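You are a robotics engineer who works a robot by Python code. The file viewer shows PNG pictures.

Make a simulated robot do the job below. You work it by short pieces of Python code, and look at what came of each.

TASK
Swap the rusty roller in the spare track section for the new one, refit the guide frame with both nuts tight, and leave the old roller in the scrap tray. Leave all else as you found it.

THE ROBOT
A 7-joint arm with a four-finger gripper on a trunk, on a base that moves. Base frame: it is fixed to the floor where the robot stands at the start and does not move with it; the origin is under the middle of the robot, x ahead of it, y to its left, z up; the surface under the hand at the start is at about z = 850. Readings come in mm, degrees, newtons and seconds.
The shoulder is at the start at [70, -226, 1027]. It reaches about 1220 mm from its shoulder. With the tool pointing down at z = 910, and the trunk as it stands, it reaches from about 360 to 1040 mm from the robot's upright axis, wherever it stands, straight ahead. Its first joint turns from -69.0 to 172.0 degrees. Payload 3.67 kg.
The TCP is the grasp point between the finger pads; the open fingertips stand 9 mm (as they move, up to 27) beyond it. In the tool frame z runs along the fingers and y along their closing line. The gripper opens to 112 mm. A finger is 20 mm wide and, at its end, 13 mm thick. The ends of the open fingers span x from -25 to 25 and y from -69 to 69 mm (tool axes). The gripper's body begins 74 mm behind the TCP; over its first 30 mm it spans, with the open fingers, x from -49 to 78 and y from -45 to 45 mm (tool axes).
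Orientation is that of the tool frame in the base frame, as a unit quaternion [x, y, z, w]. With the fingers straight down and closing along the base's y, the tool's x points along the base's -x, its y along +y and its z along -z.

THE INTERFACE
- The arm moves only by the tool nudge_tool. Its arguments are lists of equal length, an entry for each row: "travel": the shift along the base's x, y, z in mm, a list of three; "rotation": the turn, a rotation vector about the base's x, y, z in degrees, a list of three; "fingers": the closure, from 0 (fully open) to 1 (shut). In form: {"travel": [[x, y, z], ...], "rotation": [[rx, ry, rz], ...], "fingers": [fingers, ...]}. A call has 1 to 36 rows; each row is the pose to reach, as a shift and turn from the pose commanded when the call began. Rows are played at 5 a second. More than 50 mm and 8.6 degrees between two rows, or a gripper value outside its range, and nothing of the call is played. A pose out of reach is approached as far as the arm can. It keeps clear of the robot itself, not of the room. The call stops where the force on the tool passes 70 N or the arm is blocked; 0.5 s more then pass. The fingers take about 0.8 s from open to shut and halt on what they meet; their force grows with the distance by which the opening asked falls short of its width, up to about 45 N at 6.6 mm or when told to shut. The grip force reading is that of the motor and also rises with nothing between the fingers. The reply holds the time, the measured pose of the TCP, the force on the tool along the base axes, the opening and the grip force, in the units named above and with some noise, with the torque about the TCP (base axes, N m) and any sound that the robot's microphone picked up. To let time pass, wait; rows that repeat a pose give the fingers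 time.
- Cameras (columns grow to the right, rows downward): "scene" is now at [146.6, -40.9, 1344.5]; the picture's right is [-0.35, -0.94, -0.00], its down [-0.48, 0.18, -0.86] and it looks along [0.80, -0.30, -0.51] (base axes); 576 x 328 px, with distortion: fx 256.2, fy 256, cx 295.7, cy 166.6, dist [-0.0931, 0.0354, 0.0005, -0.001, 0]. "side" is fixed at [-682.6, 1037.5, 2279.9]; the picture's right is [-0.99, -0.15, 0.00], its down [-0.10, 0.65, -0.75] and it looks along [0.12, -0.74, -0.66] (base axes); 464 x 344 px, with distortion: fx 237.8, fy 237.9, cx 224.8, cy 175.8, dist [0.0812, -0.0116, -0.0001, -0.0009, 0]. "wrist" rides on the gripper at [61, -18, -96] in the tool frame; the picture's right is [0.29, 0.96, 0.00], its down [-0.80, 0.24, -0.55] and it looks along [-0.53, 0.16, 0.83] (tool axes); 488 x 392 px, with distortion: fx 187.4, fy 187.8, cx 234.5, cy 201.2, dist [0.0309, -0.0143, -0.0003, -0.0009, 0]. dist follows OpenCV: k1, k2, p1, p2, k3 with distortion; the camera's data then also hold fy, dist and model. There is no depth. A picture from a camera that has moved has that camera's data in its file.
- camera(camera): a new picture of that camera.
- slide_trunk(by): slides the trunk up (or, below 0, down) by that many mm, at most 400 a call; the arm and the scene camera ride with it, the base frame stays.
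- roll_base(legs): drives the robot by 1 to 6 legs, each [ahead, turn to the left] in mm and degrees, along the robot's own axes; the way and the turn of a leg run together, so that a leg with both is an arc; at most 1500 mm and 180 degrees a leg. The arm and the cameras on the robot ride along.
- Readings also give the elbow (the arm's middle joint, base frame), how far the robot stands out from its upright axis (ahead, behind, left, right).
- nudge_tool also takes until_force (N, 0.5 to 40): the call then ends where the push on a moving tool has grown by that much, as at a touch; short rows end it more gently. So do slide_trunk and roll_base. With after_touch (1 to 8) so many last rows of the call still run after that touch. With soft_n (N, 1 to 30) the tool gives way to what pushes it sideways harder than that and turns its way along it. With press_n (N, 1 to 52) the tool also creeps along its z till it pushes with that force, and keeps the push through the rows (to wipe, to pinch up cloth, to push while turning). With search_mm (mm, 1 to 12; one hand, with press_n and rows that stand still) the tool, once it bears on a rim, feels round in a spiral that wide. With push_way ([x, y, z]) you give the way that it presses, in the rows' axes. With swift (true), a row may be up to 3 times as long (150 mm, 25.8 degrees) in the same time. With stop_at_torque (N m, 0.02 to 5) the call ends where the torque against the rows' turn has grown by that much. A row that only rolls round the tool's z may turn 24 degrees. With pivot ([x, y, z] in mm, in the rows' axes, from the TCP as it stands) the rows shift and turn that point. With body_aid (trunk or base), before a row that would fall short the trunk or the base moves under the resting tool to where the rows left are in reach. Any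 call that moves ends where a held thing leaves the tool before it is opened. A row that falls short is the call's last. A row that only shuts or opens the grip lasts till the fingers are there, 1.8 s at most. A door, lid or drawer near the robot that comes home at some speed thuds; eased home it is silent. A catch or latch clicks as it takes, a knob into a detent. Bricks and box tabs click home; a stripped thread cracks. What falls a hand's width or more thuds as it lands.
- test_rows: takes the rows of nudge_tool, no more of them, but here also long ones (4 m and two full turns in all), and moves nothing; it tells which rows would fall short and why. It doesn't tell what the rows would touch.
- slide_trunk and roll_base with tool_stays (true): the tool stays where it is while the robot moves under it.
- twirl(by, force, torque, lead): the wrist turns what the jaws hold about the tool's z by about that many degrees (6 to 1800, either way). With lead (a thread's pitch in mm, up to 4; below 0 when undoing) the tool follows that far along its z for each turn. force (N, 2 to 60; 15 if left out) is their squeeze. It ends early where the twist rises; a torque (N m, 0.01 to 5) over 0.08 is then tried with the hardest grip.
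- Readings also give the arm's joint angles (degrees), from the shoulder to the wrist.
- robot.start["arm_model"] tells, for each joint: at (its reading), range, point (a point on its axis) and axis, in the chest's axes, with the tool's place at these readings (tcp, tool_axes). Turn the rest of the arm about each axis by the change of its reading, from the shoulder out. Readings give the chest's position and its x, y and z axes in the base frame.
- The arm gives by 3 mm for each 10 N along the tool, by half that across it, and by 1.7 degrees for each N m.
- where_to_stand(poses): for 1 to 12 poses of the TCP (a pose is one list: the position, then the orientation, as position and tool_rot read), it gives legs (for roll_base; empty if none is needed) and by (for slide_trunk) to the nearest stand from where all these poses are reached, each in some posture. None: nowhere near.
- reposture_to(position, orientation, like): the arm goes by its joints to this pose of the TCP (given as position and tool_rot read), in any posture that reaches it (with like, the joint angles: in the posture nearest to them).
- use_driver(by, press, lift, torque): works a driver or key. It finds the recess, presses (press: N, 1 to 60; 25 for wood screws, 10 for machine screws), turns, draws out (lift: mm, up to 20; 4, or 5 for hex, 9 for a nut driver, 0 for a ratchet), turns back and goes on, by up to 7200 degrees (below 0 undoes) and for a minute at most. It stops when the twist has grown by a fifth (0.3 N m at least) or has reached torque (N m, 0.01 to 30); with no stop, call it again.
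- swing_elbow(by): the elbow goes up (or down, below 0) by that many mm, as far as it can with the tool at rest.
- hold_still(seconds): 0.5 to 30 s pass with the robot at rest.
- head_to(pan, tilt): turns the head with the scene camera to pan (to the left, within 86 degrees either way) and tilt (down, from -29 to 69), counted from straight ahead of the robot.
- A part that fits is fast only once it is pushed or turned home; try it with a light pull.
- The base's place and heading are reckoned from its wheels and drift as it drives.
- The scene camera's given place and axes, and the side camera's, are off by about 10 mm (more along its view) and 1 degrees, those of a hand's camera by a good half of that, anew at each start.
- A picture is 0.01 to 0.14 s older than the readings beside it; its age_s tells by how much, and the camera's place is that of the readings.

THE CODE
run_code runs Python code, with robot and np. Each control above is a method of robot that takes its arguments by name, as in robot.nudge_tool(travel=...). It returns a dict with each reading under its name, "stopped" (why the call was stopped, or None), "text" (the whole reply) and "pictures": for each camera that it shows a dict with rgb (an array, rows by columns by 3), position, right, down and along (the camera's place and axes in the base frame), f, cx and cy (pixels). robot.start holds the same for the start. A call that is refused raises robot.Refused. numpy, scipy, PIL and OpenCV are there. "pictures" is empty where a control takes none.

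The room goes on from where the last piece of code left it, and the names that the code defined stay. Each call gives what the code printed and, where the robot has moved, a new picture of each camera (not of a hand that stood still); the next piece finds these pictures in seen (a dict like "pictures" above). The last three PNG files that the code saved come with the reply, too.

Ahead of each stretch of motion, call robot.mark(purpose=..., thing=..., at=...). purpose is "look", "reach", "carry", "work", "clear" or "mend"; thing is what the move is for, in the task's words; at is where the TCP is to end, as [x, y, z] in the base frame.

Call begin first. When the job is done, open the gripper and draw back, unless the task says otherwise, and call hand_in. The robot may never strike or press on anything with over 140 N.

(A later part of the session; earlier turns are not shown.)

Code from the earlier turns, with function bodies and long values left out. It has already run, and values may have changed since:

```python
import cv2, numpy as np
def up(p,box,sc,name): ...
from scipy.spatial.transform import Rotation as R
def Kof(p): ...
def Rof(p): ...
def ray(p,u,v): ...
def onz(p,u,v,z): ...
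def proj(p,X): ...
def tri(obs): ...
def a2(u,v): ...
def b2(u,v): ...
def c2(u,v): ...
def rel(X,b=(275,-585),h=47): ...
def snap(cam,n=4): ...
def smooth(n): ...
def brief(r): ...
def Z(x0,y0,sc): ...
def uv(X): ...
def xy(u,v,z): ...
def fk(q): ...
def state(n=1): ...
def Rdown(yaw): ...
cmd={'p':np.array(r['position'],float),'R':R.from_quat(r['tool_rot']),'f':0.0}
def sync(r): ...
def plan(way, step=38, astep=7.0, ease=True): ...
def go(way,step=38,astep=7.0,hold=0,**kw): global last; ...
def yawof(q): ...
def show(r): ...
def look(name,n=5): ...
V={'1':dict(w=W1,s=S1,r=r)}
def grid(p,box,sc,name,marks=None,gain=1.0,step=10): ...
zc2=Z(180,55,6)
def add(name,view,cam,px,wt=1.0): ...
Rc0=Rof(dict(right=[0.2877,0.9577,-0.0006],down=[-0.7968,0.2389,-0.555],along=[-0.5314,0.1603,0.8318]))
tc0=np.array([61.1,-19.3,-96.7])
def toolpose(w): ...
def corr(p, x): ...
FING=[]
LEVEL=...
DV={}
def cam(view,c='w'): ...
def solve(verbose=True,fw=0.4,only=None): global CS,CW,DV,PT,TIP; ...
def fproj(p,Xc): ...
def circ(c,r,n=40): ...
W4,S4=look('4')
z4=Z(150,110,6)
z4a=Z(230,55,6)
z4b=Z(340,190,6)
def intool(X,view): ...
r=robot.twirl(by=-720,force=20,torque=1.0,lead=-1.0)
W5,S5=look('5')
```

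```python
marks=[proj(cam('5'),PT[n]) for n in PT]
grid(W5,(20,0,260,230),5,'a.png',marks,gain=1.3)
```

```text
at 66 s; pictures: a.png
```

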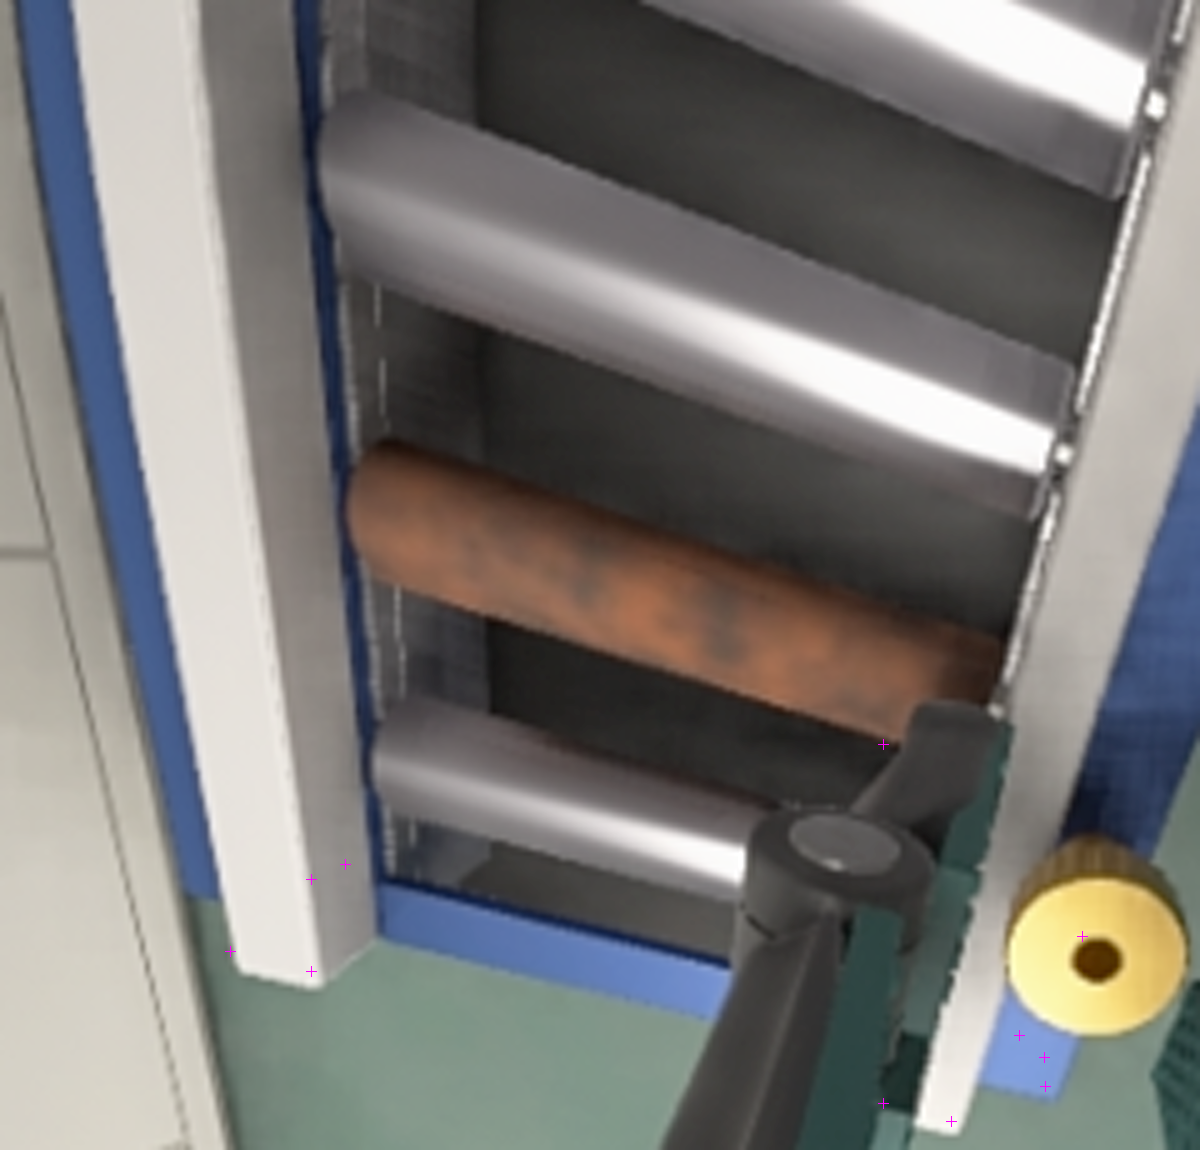

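```python
z5=Z(20,0,5)
for n,p in [('railB_Lb',(238,972)),('railB_Lf',(318,989))]: add(n,'5','w',z5(*p))
for n,p in [('railF_Lf',(372,703)),('blueFL',(490,661))]: add(n,'5','w',z4(*p))
add('blueBL','5','w',z5(184,895));add('blueBL','4','w',z4a(1161,664));add('blueBL','3','w',zc2(1255,556));LEVEL[3].append('blueBL')
# use the mean of the two noisy pose readings for each view
def fuse(k):
    w=V[k]['w'];rr=V[k]['r'];p,Rt=toolpose(w)
    p2=(p+np.array(rr['position']))/2;R2=R.concatenate([R.from_matrix(Rt),R.from_quat(rr['tool_rot'])]).mean().as_matrix()
    w['position']=p2+R2@tc0;w['right'],w['down'],w['along']=Rc0@R2.T
for k in V: fuse(k)
_look=look
def look(name,n=5):
    w,s_=_look(name,n);fuse(name);return w,s_
solve()
c5=cam('5');d=ray(c5,*z4(537,492));o=c5['position'];n1=PT['nut1']
t=((n1-o)[:2]@d[:2])/(d[:2]@d[:2]);print('nut now',uv(o+d*t))
for k in '345': print(k,uv(toolpose(corr(V[k]['w'],DV[k]))[0]))
```

```text
CW [0.35, -0.44, -0.09, -2.87, -2.54, -1.08] CS [0.07, -0.39, -0.33, -2.04, -2.52, 1.67] cam in tool [ 62.9 -22.8 -96.2] fx [24.8  5.3  0.3] tips {35.7: 25.1, 38.2: 25.5, 56.2: 23.5, 111.7: 7.6} cost 46.7
{'1': [0.05, -0.03, -0.03, 0.04, -0.04, 0.33], '2': [-0.05, 0.03, 0.02, 0.18, -0.28, -0.38], '3': [0.01, -0.02, 0.04, 0.12, 0.07, -0.02], '4': [-0.01, 0.01, 0.06, -0.42, 0.19, -0.62], '5': [-0.03, 0.03, -0.09, -0.66, -0.62, 0.2]}
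blueBL [738.6 483.3 894.2] [('5w', [0.2, -0.2]), ('4w', [-0.0, -0.1]), ('3w', [0.3, 0.2])]
blueFL [738.3 335.  893.9] [('1w', [-0.1, 0.1]), ('2w', [0.1, 0.1]), ('3w', [-0.0, -0.2]), ('4w', [-0.5, 0.2]), ('5w', [-0.8, 0.1])]
blueFR [944.3 334.8 894. ] [('1w', [0.2, -0.3]), ('2w', [-0.1, 0.2])]
cardnutA [816.3 532.8 882.1] [('1w', [0.0, 0.0]), ('2w', [-0.1, -0.1]), ('1s', [-0.1, 0.2]), ('3w', [0.0, -0.1]), ('4w', [0.0, 0.1])]
cardnutB [868.8 563.7 938.6] [('1w', [0.1, 0.1]), ('3w', [0.0, 0.0]), ('1s', [-0.0, -0.0]), ('4w', [-0.1, 0.0])]
crscrewB [1029.6  441.3  860.1] [('3w', [0.1, -0.0]), ('1s', [0.2, 0.2])]
crscrewF [1028.7  336.2  860. ] [('1w', [0.1, 0.2]), ('3w', [0.0, 0.1]), ('1s', [-0.2, 0.3]), ('2w', [-0.5, -0.5])]
nut1 [787.9 343.9 923.1] [('1w', [-0.2, 0.0]), ('2w', [-0.2, 0.4]), ('3w', [-0.1, -0.1]), ('1s', [-0.1, -0.2]), ('4w', [-0.1, -0.1])]
nut2 [895.7 474.5 923.1] [('1w', [0.0, -0.1]), ('1s', [-0.0, -0.5])]
plateBL [717.8 488.7 857.2] [('1w', [0.0, 0.4]), ('2w', [0.1, 0.2]), ('3w', [-0.1, 0.1]), ('1s', [-0.1, 0.1]), ('4w', [-0.1, -0.0])]
plateFL [717.6 330.2 854.6] [('1w', [0.1, 0.4]), ('2w', [-0.3, -0.0]), ('3w', [-0.1, -0.1])]
plateFR [963.5 329.4 859.6] [('1w', [-0.2, 0.3]), ('2w', [0.1, -0.2])]
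railB_Lb [738.4 465.6 909.6] [('1w', [-0.2, -0.5]), ('2w', [-0.1, -0.1]), ('3w', [-0.1, -0.2]), ('1s', [0.7, -0.3]), ('4w', [0.1, -0.2]), ('5w', [-0.1, -0.1])]
railB_Lf [738.3 454.7 909.3] [('1w', [-0.2, -0.0]), ('2w', [0.1, 0.0]), ('3w', [-0.3, -0.0]), ('1s', [0.4, 0.2]), ('4w', [0.3, 0.1]), ('5w', [-0.0, 0.0])]
railB_Rb [945.5 466.1 909.4] [('2w', [0.0, 0.0]), ('1s', [0.1, 0.0])]
railB_Rf [945.4 456.1 909.4] [('2w', [-0.0, -0.0]), ('1s', [-0.0, 0.0])]
railF_Lb [738.4 364.3 909.4] [('1w', [-0.0, -0.4]), ('2w', [0.2, -0.2]), ('3w', [0.3, 0.6]), ('1s', [-0.4, -0.2]), ('4w', [-0.0, -0.2])]
railF_Lf [737.9 352.1 909.4] [('1w', [0.5, -0.1]), ('2w', [0.6, -0.6]), ('3w', [0.1, -0.0]), ('1s', [0.1, 2.0]), ('4w', [0.5, 0.6]), ('5w', [0.2, 0.0])]
railF_Rb [944.9 364.6 909.4] [('2w', [-0.0, -0.0]), ('1s', [-0.1, -0.1])]
railF_Rf [944.9 354.6 909.4] [('2w', [-0.0, -0.0]), ('1s', [-0.2, -0.1])]
screwBL [726.1 479.8 860.4] [('3w', [0.0, -0.0]), ('1s', [-0.3, -0.0]), ('4w', [-0.1, 0.1])]
screwFL [726.1 338.6 860.4] [('1w', [0.0, 0.1]), ('2w', [-0.3, 0.2]), ('3w', [-0.1, 0.1]), ('1s', [-0.0, -0.1]), ('4w', [-0.1, -0.2])]
screwFR [956.8 337.8 860.4] [('1w', [-0.0, -0.3]), ('2w', [0.1, 0.1]), ('1s', [0.3, -0.3])]
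fingers [[-0.6, 0.1], [0.1, 0.3], [-0.6, 0.3], [-0.1, 0.2], [0.2, -0.1], [0.4, 0.4], [-0.6, -0.2], [0.3, 0.2], [0.1, -0.1], [0.3, 0.3], [-0.4, -0.3], [-0.3, -0.1], [0.2, 0.3], [0.4, -0.1], [0.1, 0.1], [-0.2, -0.4], [-0.2, 0.0], [0.5, -0.0], [0.6, -0.5], [0.2, 0.1], [0.6, 0.3]]
nut now [787.9 343.6 925.3]
3 [788.5 345.6 976.1]
4 [787.5 344.3 937.6]
5 [787.3 343.9 939.1]
at 66 s; pictures: none, as the robot has not moved
```

```python
r=robot.twirl(by=-1800,force=15,torque=1.0,lead=-1.0);last=r;print(r['text']);print(uv(r['position']),yawof(R.from_quat(r['tool_rot'])),uv(r['elbow']))
W6,S6=look('6')
grid(cam('6'),(150,110,340,290),6,'a.png',[proj(cam('6'),circ(PT['nut1'],13))])
```

```text
t: 133.2
position: [802.5, -306.3, 946.8]
tool_rot: [0.727, 0.687, 0.003, 0.004]
force: [0.7, 0.0, -0.9]
wrist_torque: [0.07, 0.0, 0.04]
finger_gap: 22.8
grasp_force: 44.3
joint angles: [148.1, 43.4, 40.1, 129.1, -60.3, -66.0, -158.1]
elbow: [908.2, -738.8, 1348.9]
trunk travel left (down, up): [-477.0, 363.0]
robot x, y, heading: [293.0, -582.2, 47.3]
stands out: [608.0, 280.0, 300.0, 657.0]
chest position: [292.1, -580.5, 1029.2]
chest axes: [[0.6759, 0.737, -0.0002], [-0.737, 0.6759, 0.0004], [0.0004, -0.0001, 1.0]]
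head pan, tilt: [-20.5, 30.8]
fingers rolled: -1030.0
strokes: 7
stopped: it has come off its thread and is still held
[787.7 342.6 946.8] [   0.6   -0.4 -138.8] [1165.8  107.6 1348.9]
at 133 s; pictures: scene, wrist, side, a.png
```

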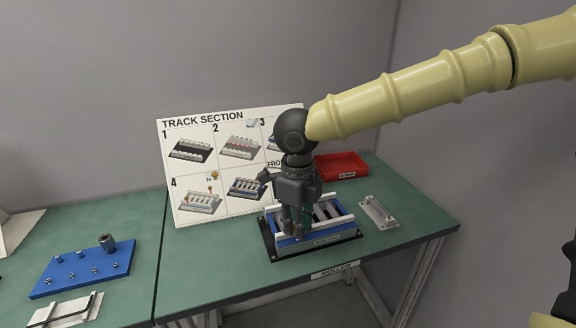

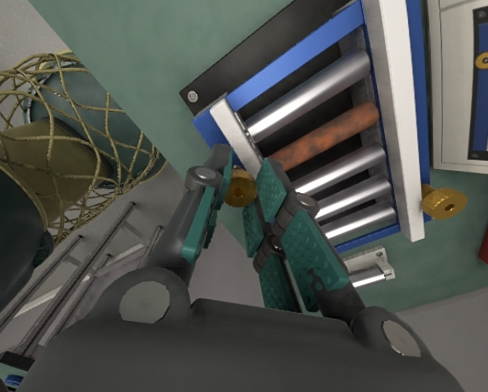

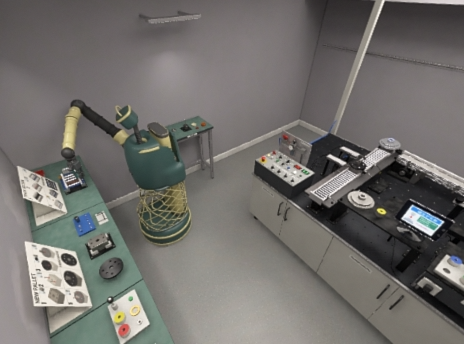

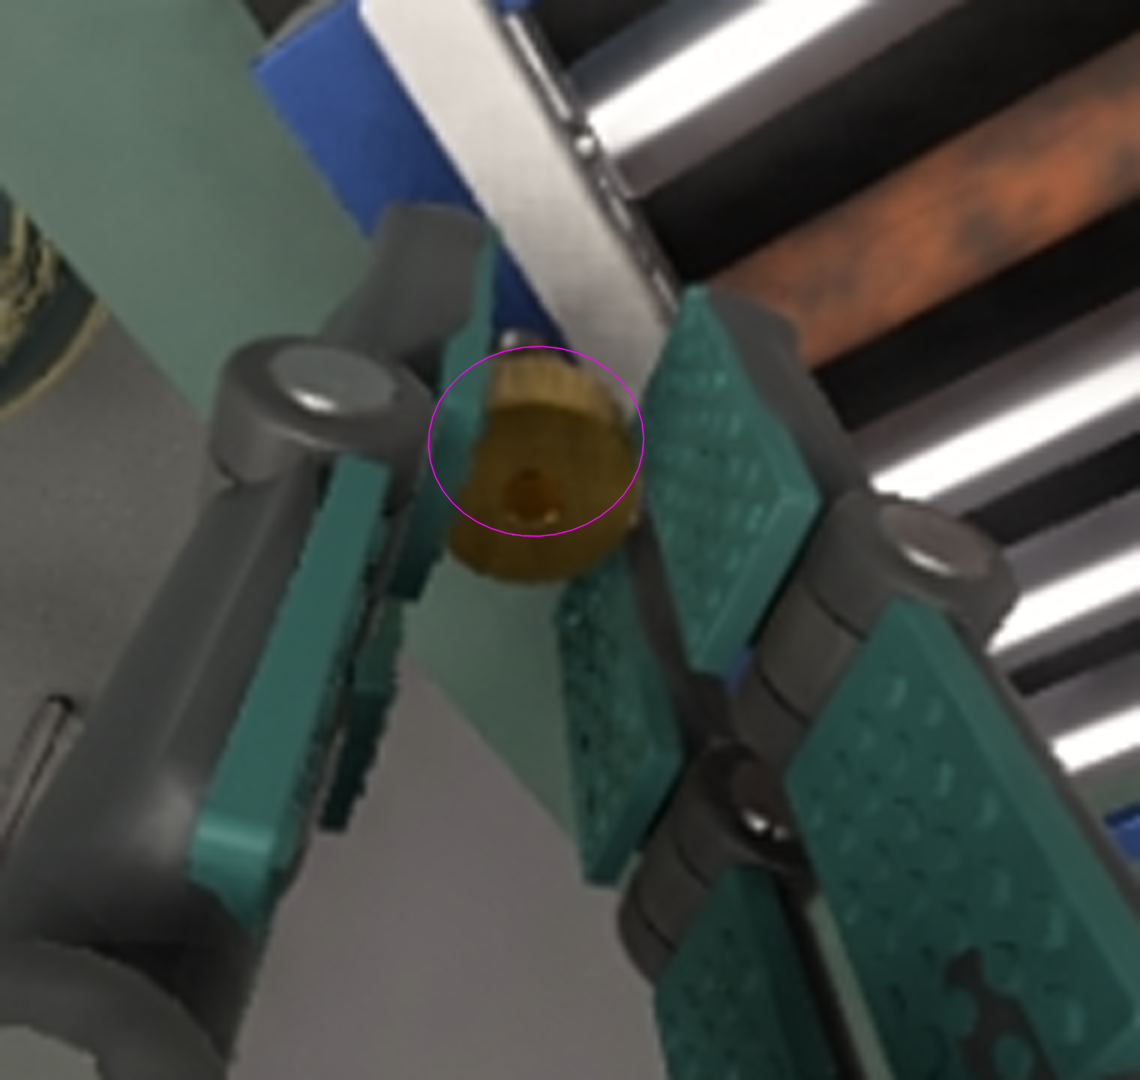

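```python
def syncv(k):
    p,Rt=toolpose(V[k]['w']);cmd['p']=p;cmd['R']=R.from_matrix(Rt)
syncv('6');cmd['f']=1.0
print(uv(cmd['p']),yawof(cmd['R']))
NA=(1065,512)
robot.mark(purpose='carry',thing='front nut',at=list(map(float,xy(*NA,896))))
r=go([(xy(788,343,972),Rdown(218),1),(xy(815,355,992),Rdown(195),1),(xy(1020,485,985),Rdown(80),1),(xy(*NA,950),Rdown(55),1),(xy(*NA,906),Rdown(45),1)],step=30,astep=6.8)
W7,S7=look('7')
grid(W7,(0,0,488,392),2.5,'a.png')
```

```text
[788.2 342.8 946.6] [   0.6   -0.3 -138.8]
{'t': 140.0, 'position': [1117.8, -377.9, 905.5], 'tool_rot': [0.711, -0.703, 0.002, 0.0], 'force': [0.1, 0.7, -0.5], 'wrist_torque': [0.01, 0.01, 0.02], 'finger_gap': 22.8, 'grasp_force': 44.6, 'joint angles': [151.8, 31.8, -0.8, 101.5, -35.9, -51.7, -36.3], 'stopped': None}
["joints allow a turn about the tool's z of: [280.0, -150.0]"]
uv [1063.   512.1  905.5] rot [-0.2 -0.1 45. ] cmd [1065.  512.  906.] elbow uv [1100.4  115.2 1402.9] trunk [-477.0, 363.0]
at 140 s; pictures: scene, wrist, side, a.png
```

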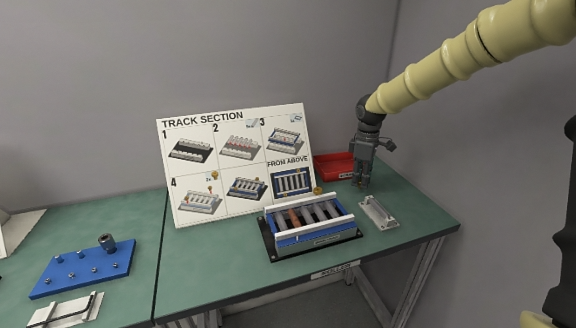

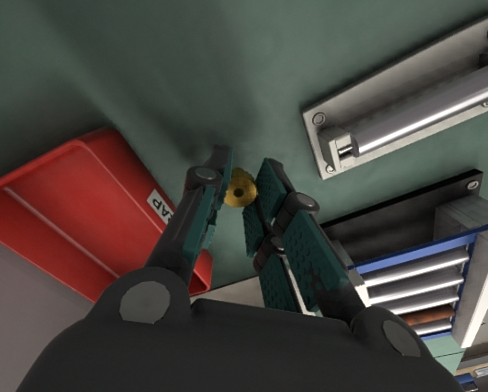

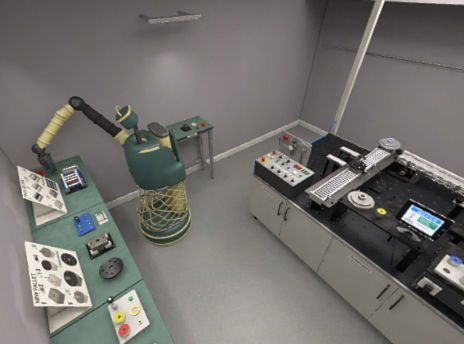

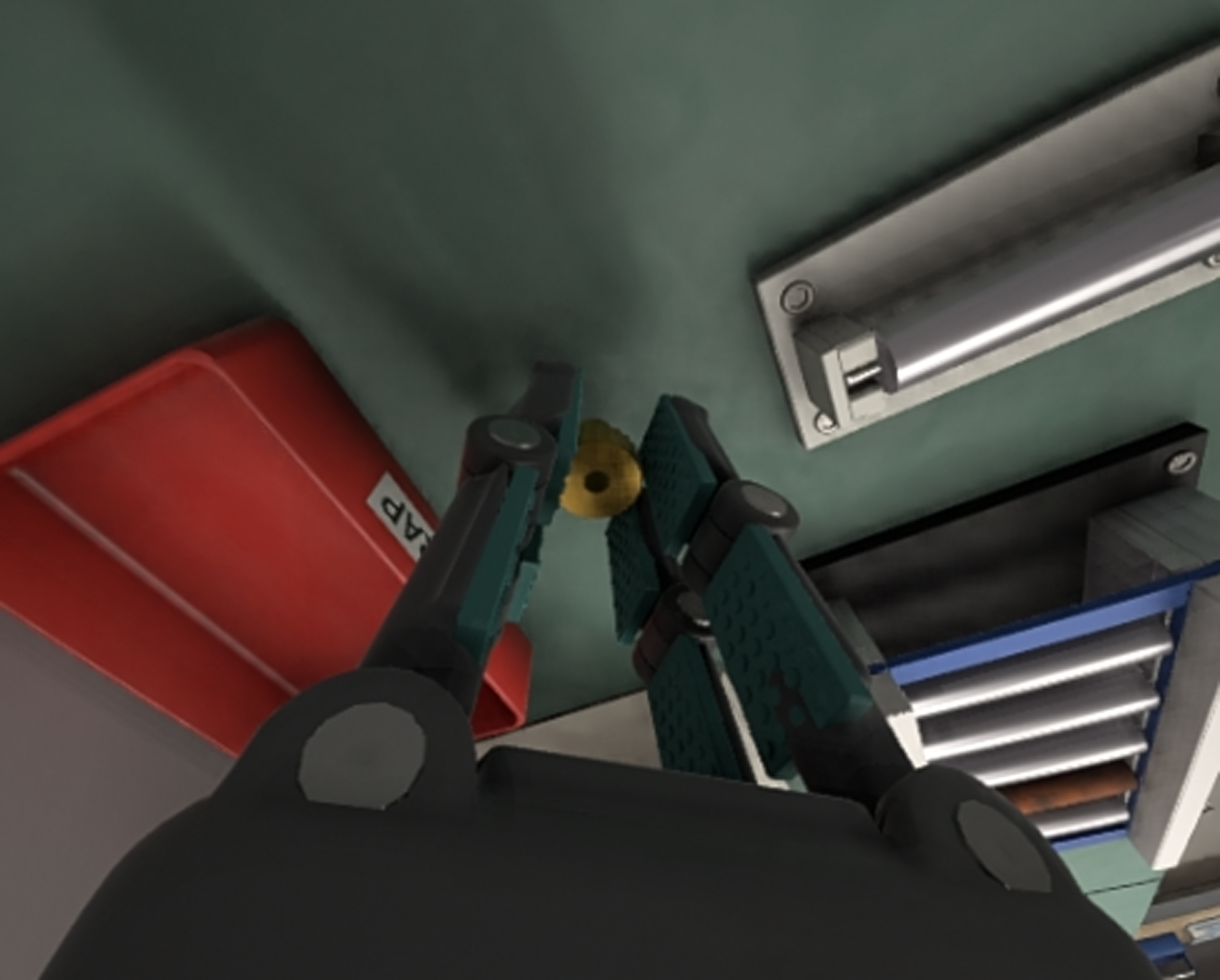

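```python
def down(dz,f,step=1.5,force=3,**kw):
    global last
    n=int(np.ceil(dz/step));tr=[[0,0,-dz*(i+1)/n] for i in range(n)]
    r=robot.nudge_tool(travel=tr,rotation=[[0,0,0]]*n,fingers=[f]*n,until_force=force,**kw)
    if r['stopped']: cmd['p']=np.array([cmd['p'][0],cmd['p'][1],r['position'][2]])
    else: cmd['p']=cmd['p']-[0,0,dz]
    cmd['f']=f;last=r;show(r);return r
r=down(18,1.0)
W8,S8=look('8')
print(uv(toolpose(W8)[0]))
```

```text
{'t': 142.7, 'position': [1117.7, -376.2, 893.3], 'tool_rot': [0.711, -0.703, 0.002, 0.0], 'force': [0.6, 0.5, 0.7], 'wrist_torque': [0.03, -0.06, -0.01], 'finger_gap': 22.8, 'grasp_force': 44.8, 'joint angles': [150.7, 31.8, -0.8, 101.6, -36.1, -50.4, -36.1], 'stopped': "stopped in row 11: the force on the tool changed by as much as was asked; the commanded pose now lies on the row's line, as far along as the tool got"}
["joints allow a turn about the tool's z of: [280.0, -150.0]", "stopped in row 11: the force on the tool changed by as much as was asked; the commanded pose now lies on the row's line, as far along as the tool got"]
uv [1061.8  513.2  893.3] rot [-0.2 -0.1 45. ] cmd [1065.   512.   893.3] elbow uv [1101.8  124.1 1397.1] trunk [-477.0, 363.0]
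[1061.7  512.7  892.6]
at 143 s; pictures: scene, wrist, side
```

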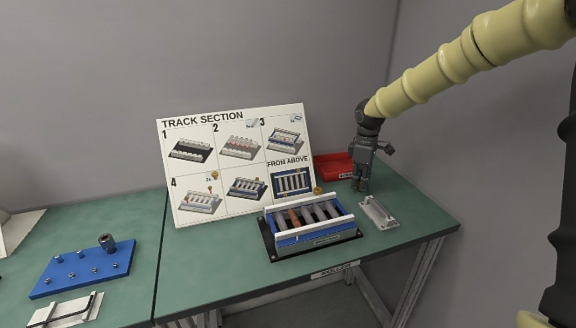

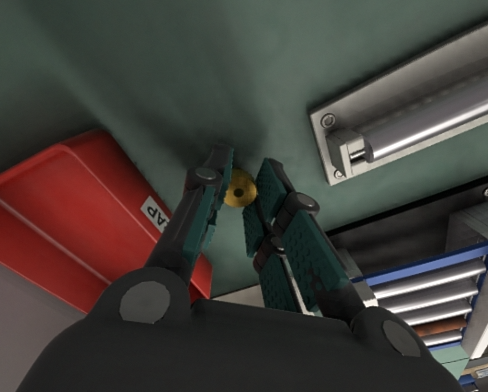

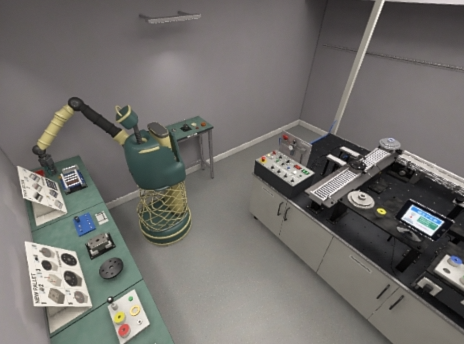

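```python
robot.mark(purpose='clear',thing='front nut',at=list(map(float,cmd['p'])))
r=robot.nudge_tool(travel=[[0,0,0]]*4,rotation=[[0,0,0]]*4,fingers=[0.82,0.77,0.72,0.66]);cmd['f']=0.66;last=r;show(r)
W9,S9=look('9')
grid(W6,(330,130,488,300),6,'a.png',[proj(cam('6'),PT[n]) for n in PT],gain=1.2)
grid(W7,(290,0,488,250),5,'b.png',[proj(cam('7'),PT[n]) for n in PT],gain=1.2)
grid(W9,(190,130,300,250),8,'c.png')
```

```text
{'t': 144.2, 'position': [1118.0, -376.2, 892.9], 'tool_rot': [0.711, -0.703, -0.001, 0.002], 'force': [0.0, 1.0, -0.4], 'wrist_torque': [0.01, -0.01, -0.01], 'finger_gap': 37.7, 'grasp_force': 0.2, 'joint angles': [150.5, 32.0, -0.6, 101.3, -35.8, -51.0, -36.4], 'stopped': None}
['mean force: [0.07, 0.0, -0.03]', "joints allow a turn about the tool's z of: [280.0, -150.0]"]
uv [1062.   513.4  892.9] rot [ 0.   0.3 45. ] cmd [1065.   512.   893.3] elbow uv [1098.4  123.8 1396. ] trunk [-477.0, 363.0]
at 144 s; pictures: scene, wrist, side, a.png, b.png, c.png
```

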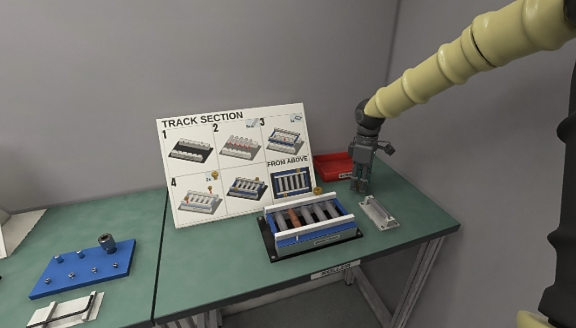

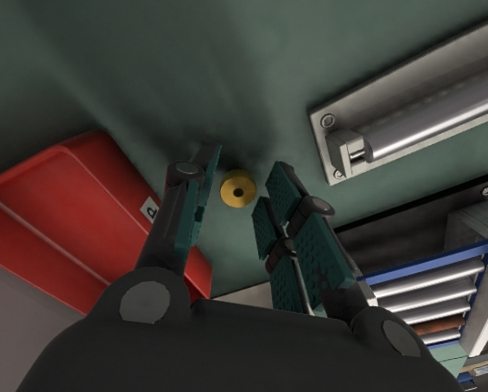

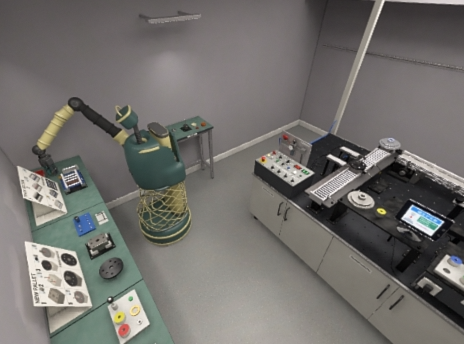

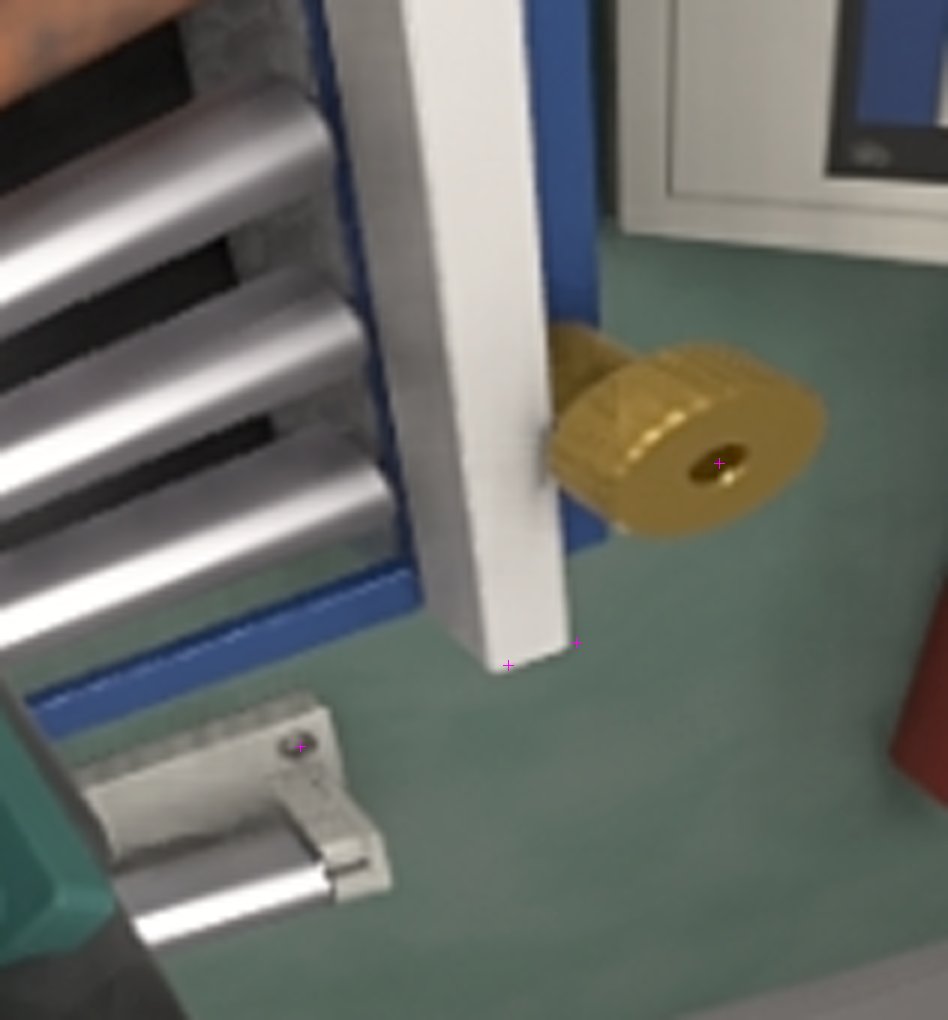

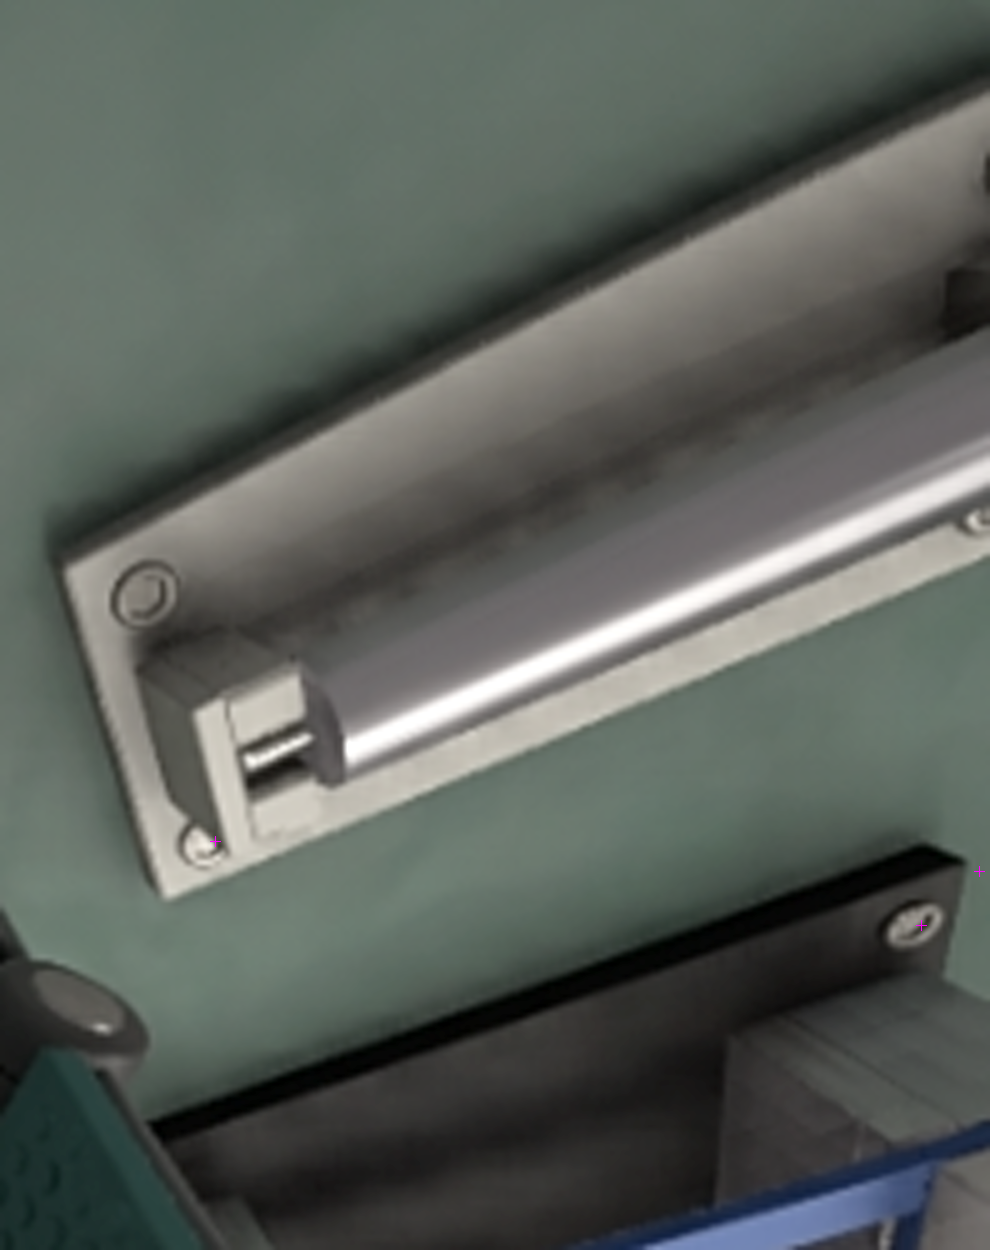

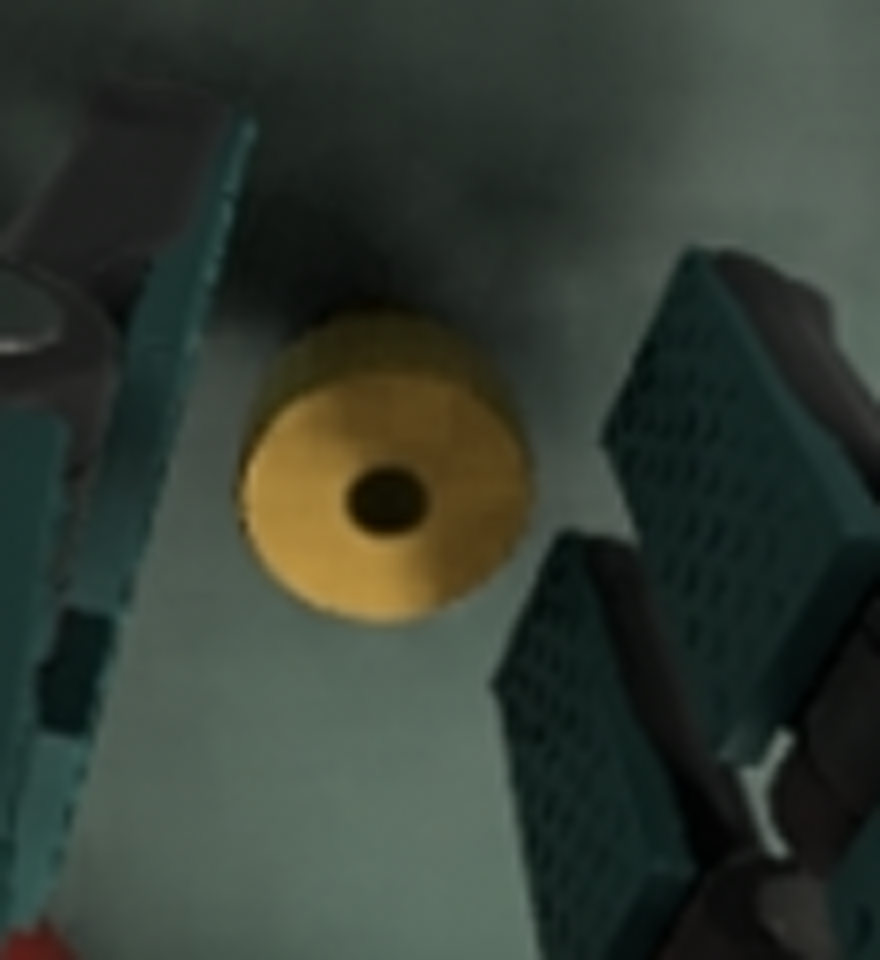

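```python
z6=Z(330,130,6);z7=Z(290,0,5)
add('nut2','6','w',z6(719,464));add('railB_Rf','6','w',z6(494,675));add('railB_Rb','6','w',z6(572,647));add('crscrewB','6','w',z6(297,744));add('blueFL','6','w',z4(254,70));add('screwBL','6','w',(360,0),0.0) if False else None
add('crscrewB','7','w',z7(204,843));add('screwFR','7','w',z7(915,922));add('crscrewF','7','w',z7(981,520),0.5)
NUT_A=toolpose(W9)[0].copy();print(uv(NUT_A))
robot.mark(purpose='reach',thing='back nut',at=list(map(float,xy(896,474.7,937.5))))
r=go([(xy(1065,512,925),Rdown(42),0.66),(xy(1040,505,965),Rdown(20),0.66),(xy(920,478,978),Rdown(-72),0.66),(xy(897,474.3,962),Rdown(-88),0.66),(xy(897,474.3,938),Rdown(-90),0.66)],step=22,astep=6.8,hold=1)
W10,S10=look('10')
print(uv(toolpose(W10)[0]))
grid(W10,(150,110,340,290),6,'a.png',[proj(cam('10'),circ(PT['nut2'],13))])
```

```text
[1062.5  512.6  892.6]
{'t': 149.5, 'position': [972.8, -286.8, 938.9], 'tool_rot': [0.376, 0.927, 0.001, 0.001], 'force': [-0.3, -1.1, 0.2], 'wrist_torque': [-0.02, 0.02, 0.05], 'finger_gap': 37.7, 'grasp_force': 0.0, 'joint angles': [152.9, -7.5, -15.2, 111.6, 19.2, -44.9, 67.3], 'stopped': None}
["joints allow a turn about the tool's z of: [30.0, -310.0]"]
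uv [895.7 475.7 938.9] rot [  0.2  -0.1 -89.8] cmd [897.  474.3 938. ] elbow uv [ 768.2  131.5 1473.7] trunk [-477.0, 363.0]
[895.5 474.7 938.5]
at 149 s; pictures: scene, wrist, side, a.png
```

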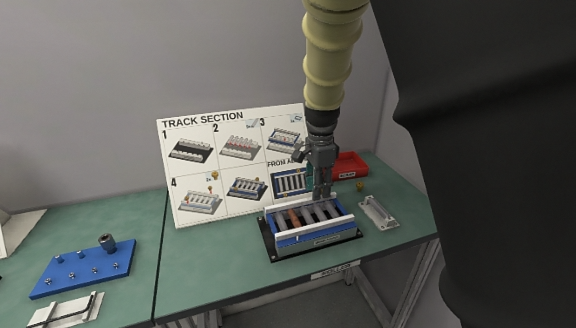

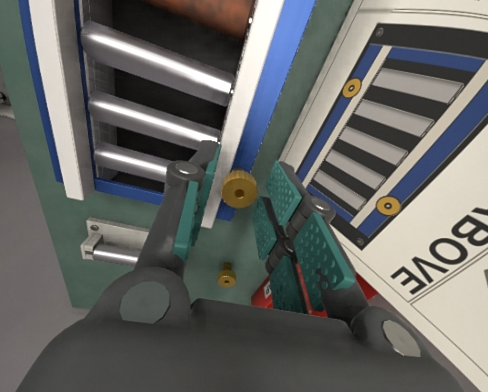

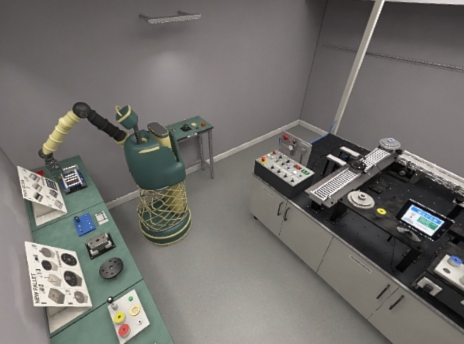

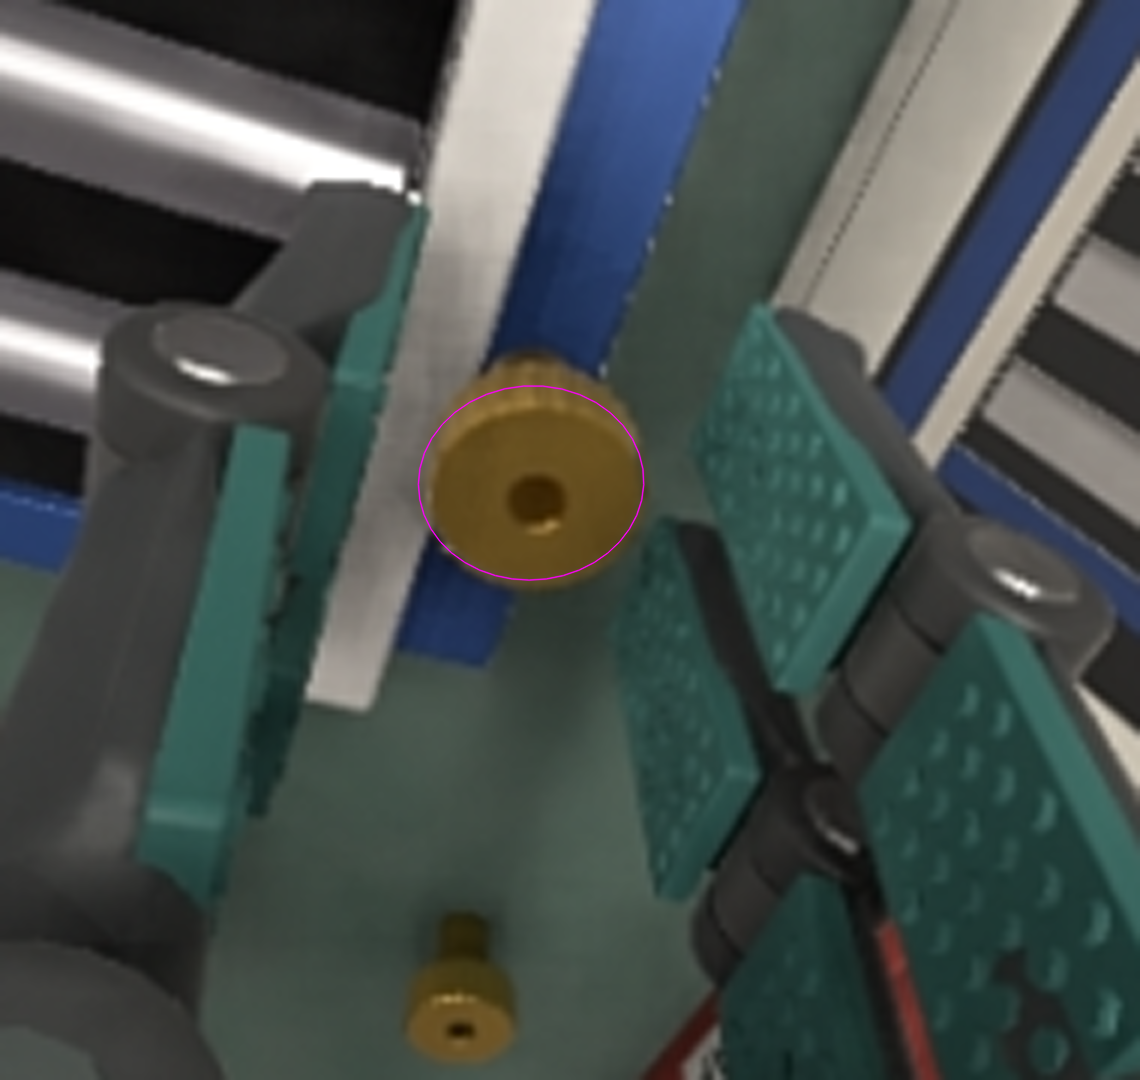

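```python
add('nut2','10','w',z4(537,502));add('railB_Rb','10','w',z4(370,711));add('railB_Rf','10','w',z4(305,700),0.5)
robot.mark(purpose='work',thing='back nut',at=list(map(float,xy(896,474.7,946))))
r=robot.twirl(by=-1800,force=15,torque=1.0,lead=-1.0);last=r;print(r['text']);print(uv(r['position']),yawof(R.from_quat(r['tool_rot'])),uv(r['elbow']))
W11,S11=look('11')
grid(W11,(150,110,340,290),6,'a.png',[proj(cam('11'),circ(PT['nut2'],13))])
```

```text
t: 218.2
position: [971.0, -286.4, 941.9]
tool_rot: [0.831, 0.557, 0.01, -0.003]
force: [-0.7, -0.6, 0.4]
mean force: [0.07, 0.63, 0.24]
wrist_torque: [-0.01, -0.02, -0.02]
finger_gap: 35.1
grasp_force: 0.0
joint angles: [148.9, 40.9, 26.1, 112.0, -55.6, -62.6, -161.6]
elbow: [905.6, -726.8, 1354.4]
trunk travel left (down, up): [-477.0, 363.0]
robot x, y, heading: [293.0, -582.2, 47.3]
stands out: [749.0, 280.0, 300.0, 649.0]
chest position: [292.1, -580.6, 1029.6]
chest axes: [[0.6759, 0.737, -0.0002], [-0.737, 0.6759, 0.0005], [0.0005, -0.0002, 1.0]]
head pan, tilt: [-20.5, 30.8]
fingers rolled: -1190.0
strokes: 7
[894.1 474.7 941.9] [   1.3    1.1 -157.9] [1155.5  114.3 1354.4]
at 218 s; pictures: scene, wrist, side, a.png
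```

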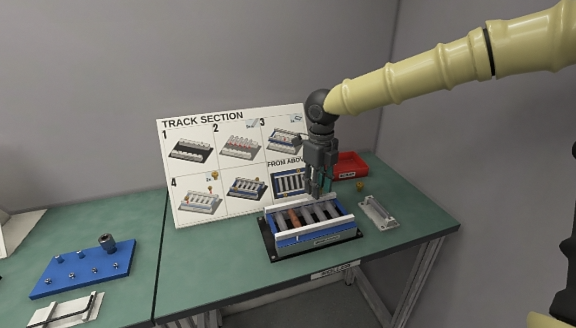

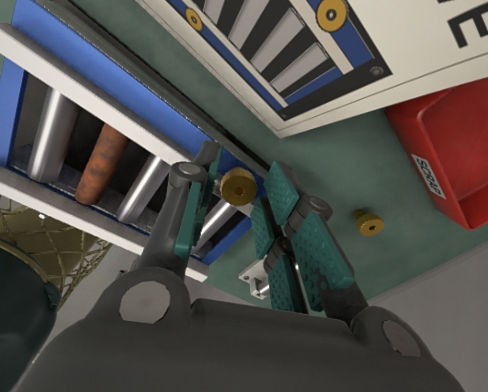

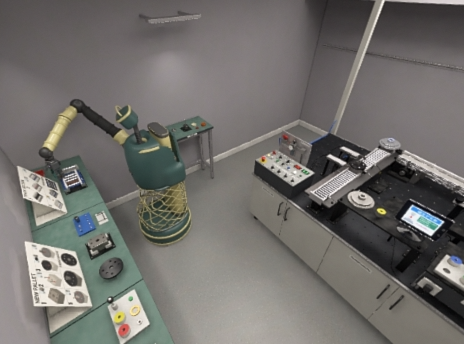

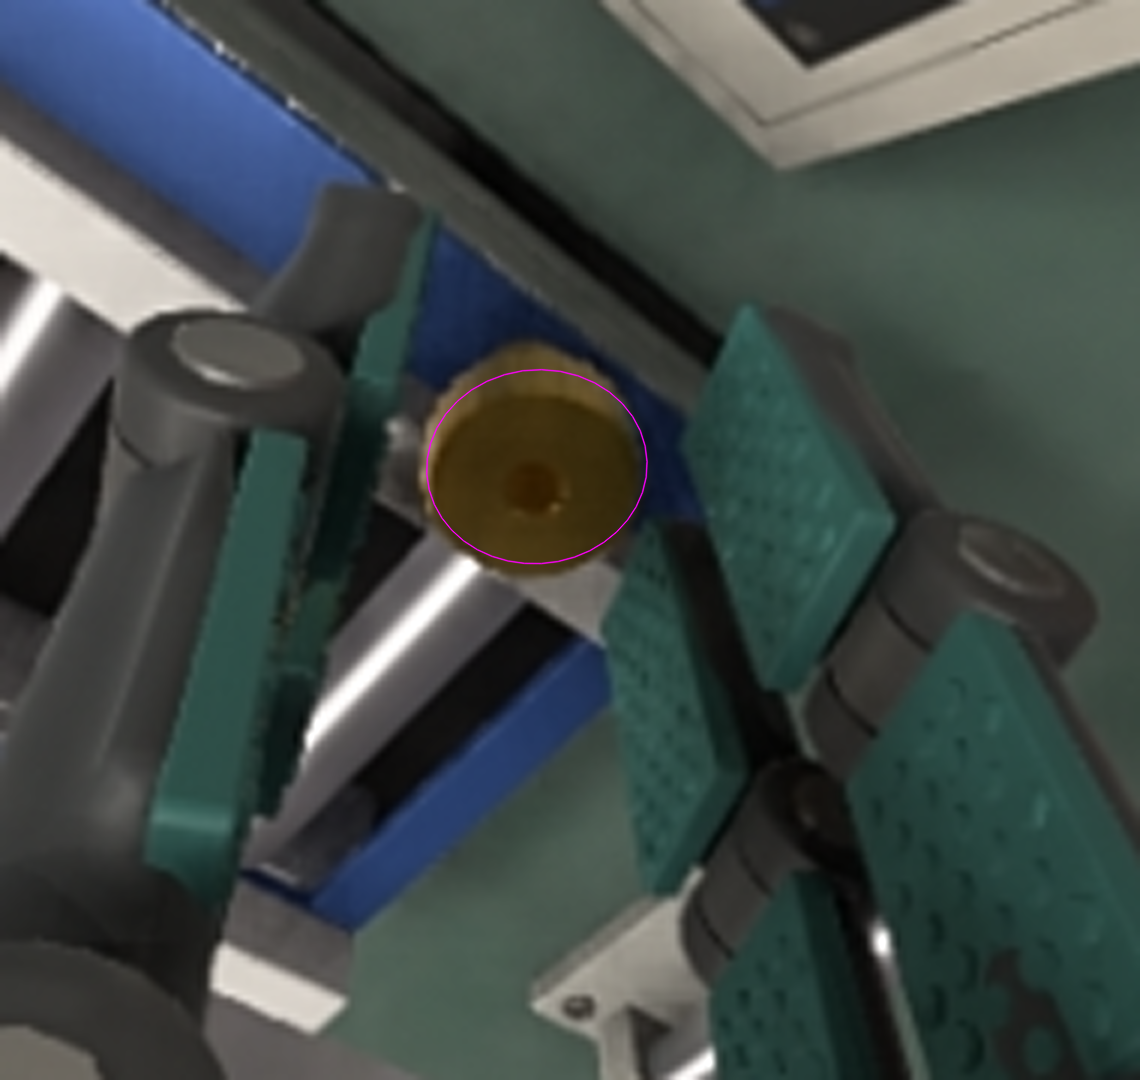

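```python
def rows_to(targets,**kw):
    global last
    tr=[[float(x) for x in np.array(p)-cmd['p']] for p,q,f in targets];ro=[[float(x) for x in (q*cmd['R'].inv()).as_rotvec(degrees=True)] for p,q,f in targets];fi=[float(f) for p,q,f in targets]
    r=robot.nudge_tool(travel=tr,rotation=ro,fingers=fi,**kw)
    cmd['f']=targets[-1][2]
    if r['stopped']: sync(r)
    else: cmd['p']=np.array(targets[-1][0],float);cmd['R']=targets[-1][1]
    last=r;show(r);return r
syncv('11');cmd['f']=0.68;print(uv(cmd['p']),yawof(cmd['R']))
p=xy(896,474.8,941.7)
r=rows_to([(p,Rdown(y),0.68) for y in (196,182,162,142,122,102,82,62,44,31,25)])
r=robot.twirl(by=-900,force=15,torque=1.0,lead=-1.0);last=r;print(r['text']);print(uv(r['position']),yawof(R.from_quat(r['tool_rot'])),uv(r['elbow']))
W12,S12=look('12')
grid(W12,(150,110,340,290),6,'a.png',[proj(cam('12'),circ(PT['nut2'],13))])
```

```text
[895.3 473.7 942. ] [   1.4    1.1 -157.9]
{'t': 220.9, 'position': [974.0, -286.0, 941.7], 'tool_rot': [-0.577, 0.817, 0.002, -0.001], 'force': [0.0, 0.3, -0.4], 'wrist_torque': [0.04, 0.01, -0.01], 'finger_gap': 35.1, 'grasp_force': 0.1, 'joint angles': [155.3, 6.2, -4.7, 111.0, -4.9, -44.0, -26.4], 'stopped': None}
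["joints allow a turn about the tool's z of: [90.0, -190.0]"]
uv [896.  477.1 941.7] rot [ 0.2  0.2 24.9] cmd [896.  474.8 941.7] elbow uv [ 881.8  117.6 1483.2] trunk [-477.0, 363.0]
t: 240.5
position: [970.6, -286.7, 946.7]
tool_rot: [0.862, 0.507, 0.002, 0.001]
force: [-1.0, 1.7, -0.6]
wrist_torque: [0.06, 0.02, 0.01]
finger_gap: 23.1
grasp_force: 45.0
joint angles: [149.4, 39.8, 25.2, 111.2, -53.4, -63.2, -156.4]
elbow: [899.4, -718.8, 1366.4]
trunk travel left (down, up): [-477.0, 363.0]
robot x, y, heading: [293.0, -582.2, 47.3]
stands out: [756.0, 280.0, 300.0, 641.0]
chest position: [292.1, -580.5, 1029.6]
chest axes: [[0.6759, 0.737, -0.0002], [-0.737, 0.6759, 0.0004], [0.0005, -0.0001, 1.0]]
head pan, tilt: [-20.5, 30.8]
fingers rolled: -350.0
strokes: 3
stopped: it has come off its thread and is still held
[894.1 474.3 946.7] [   0.4   -0.  -164.7] [1145.5  115.7 1366.4]
at 240 s; pictures: scene, wrist, side, a.png
```

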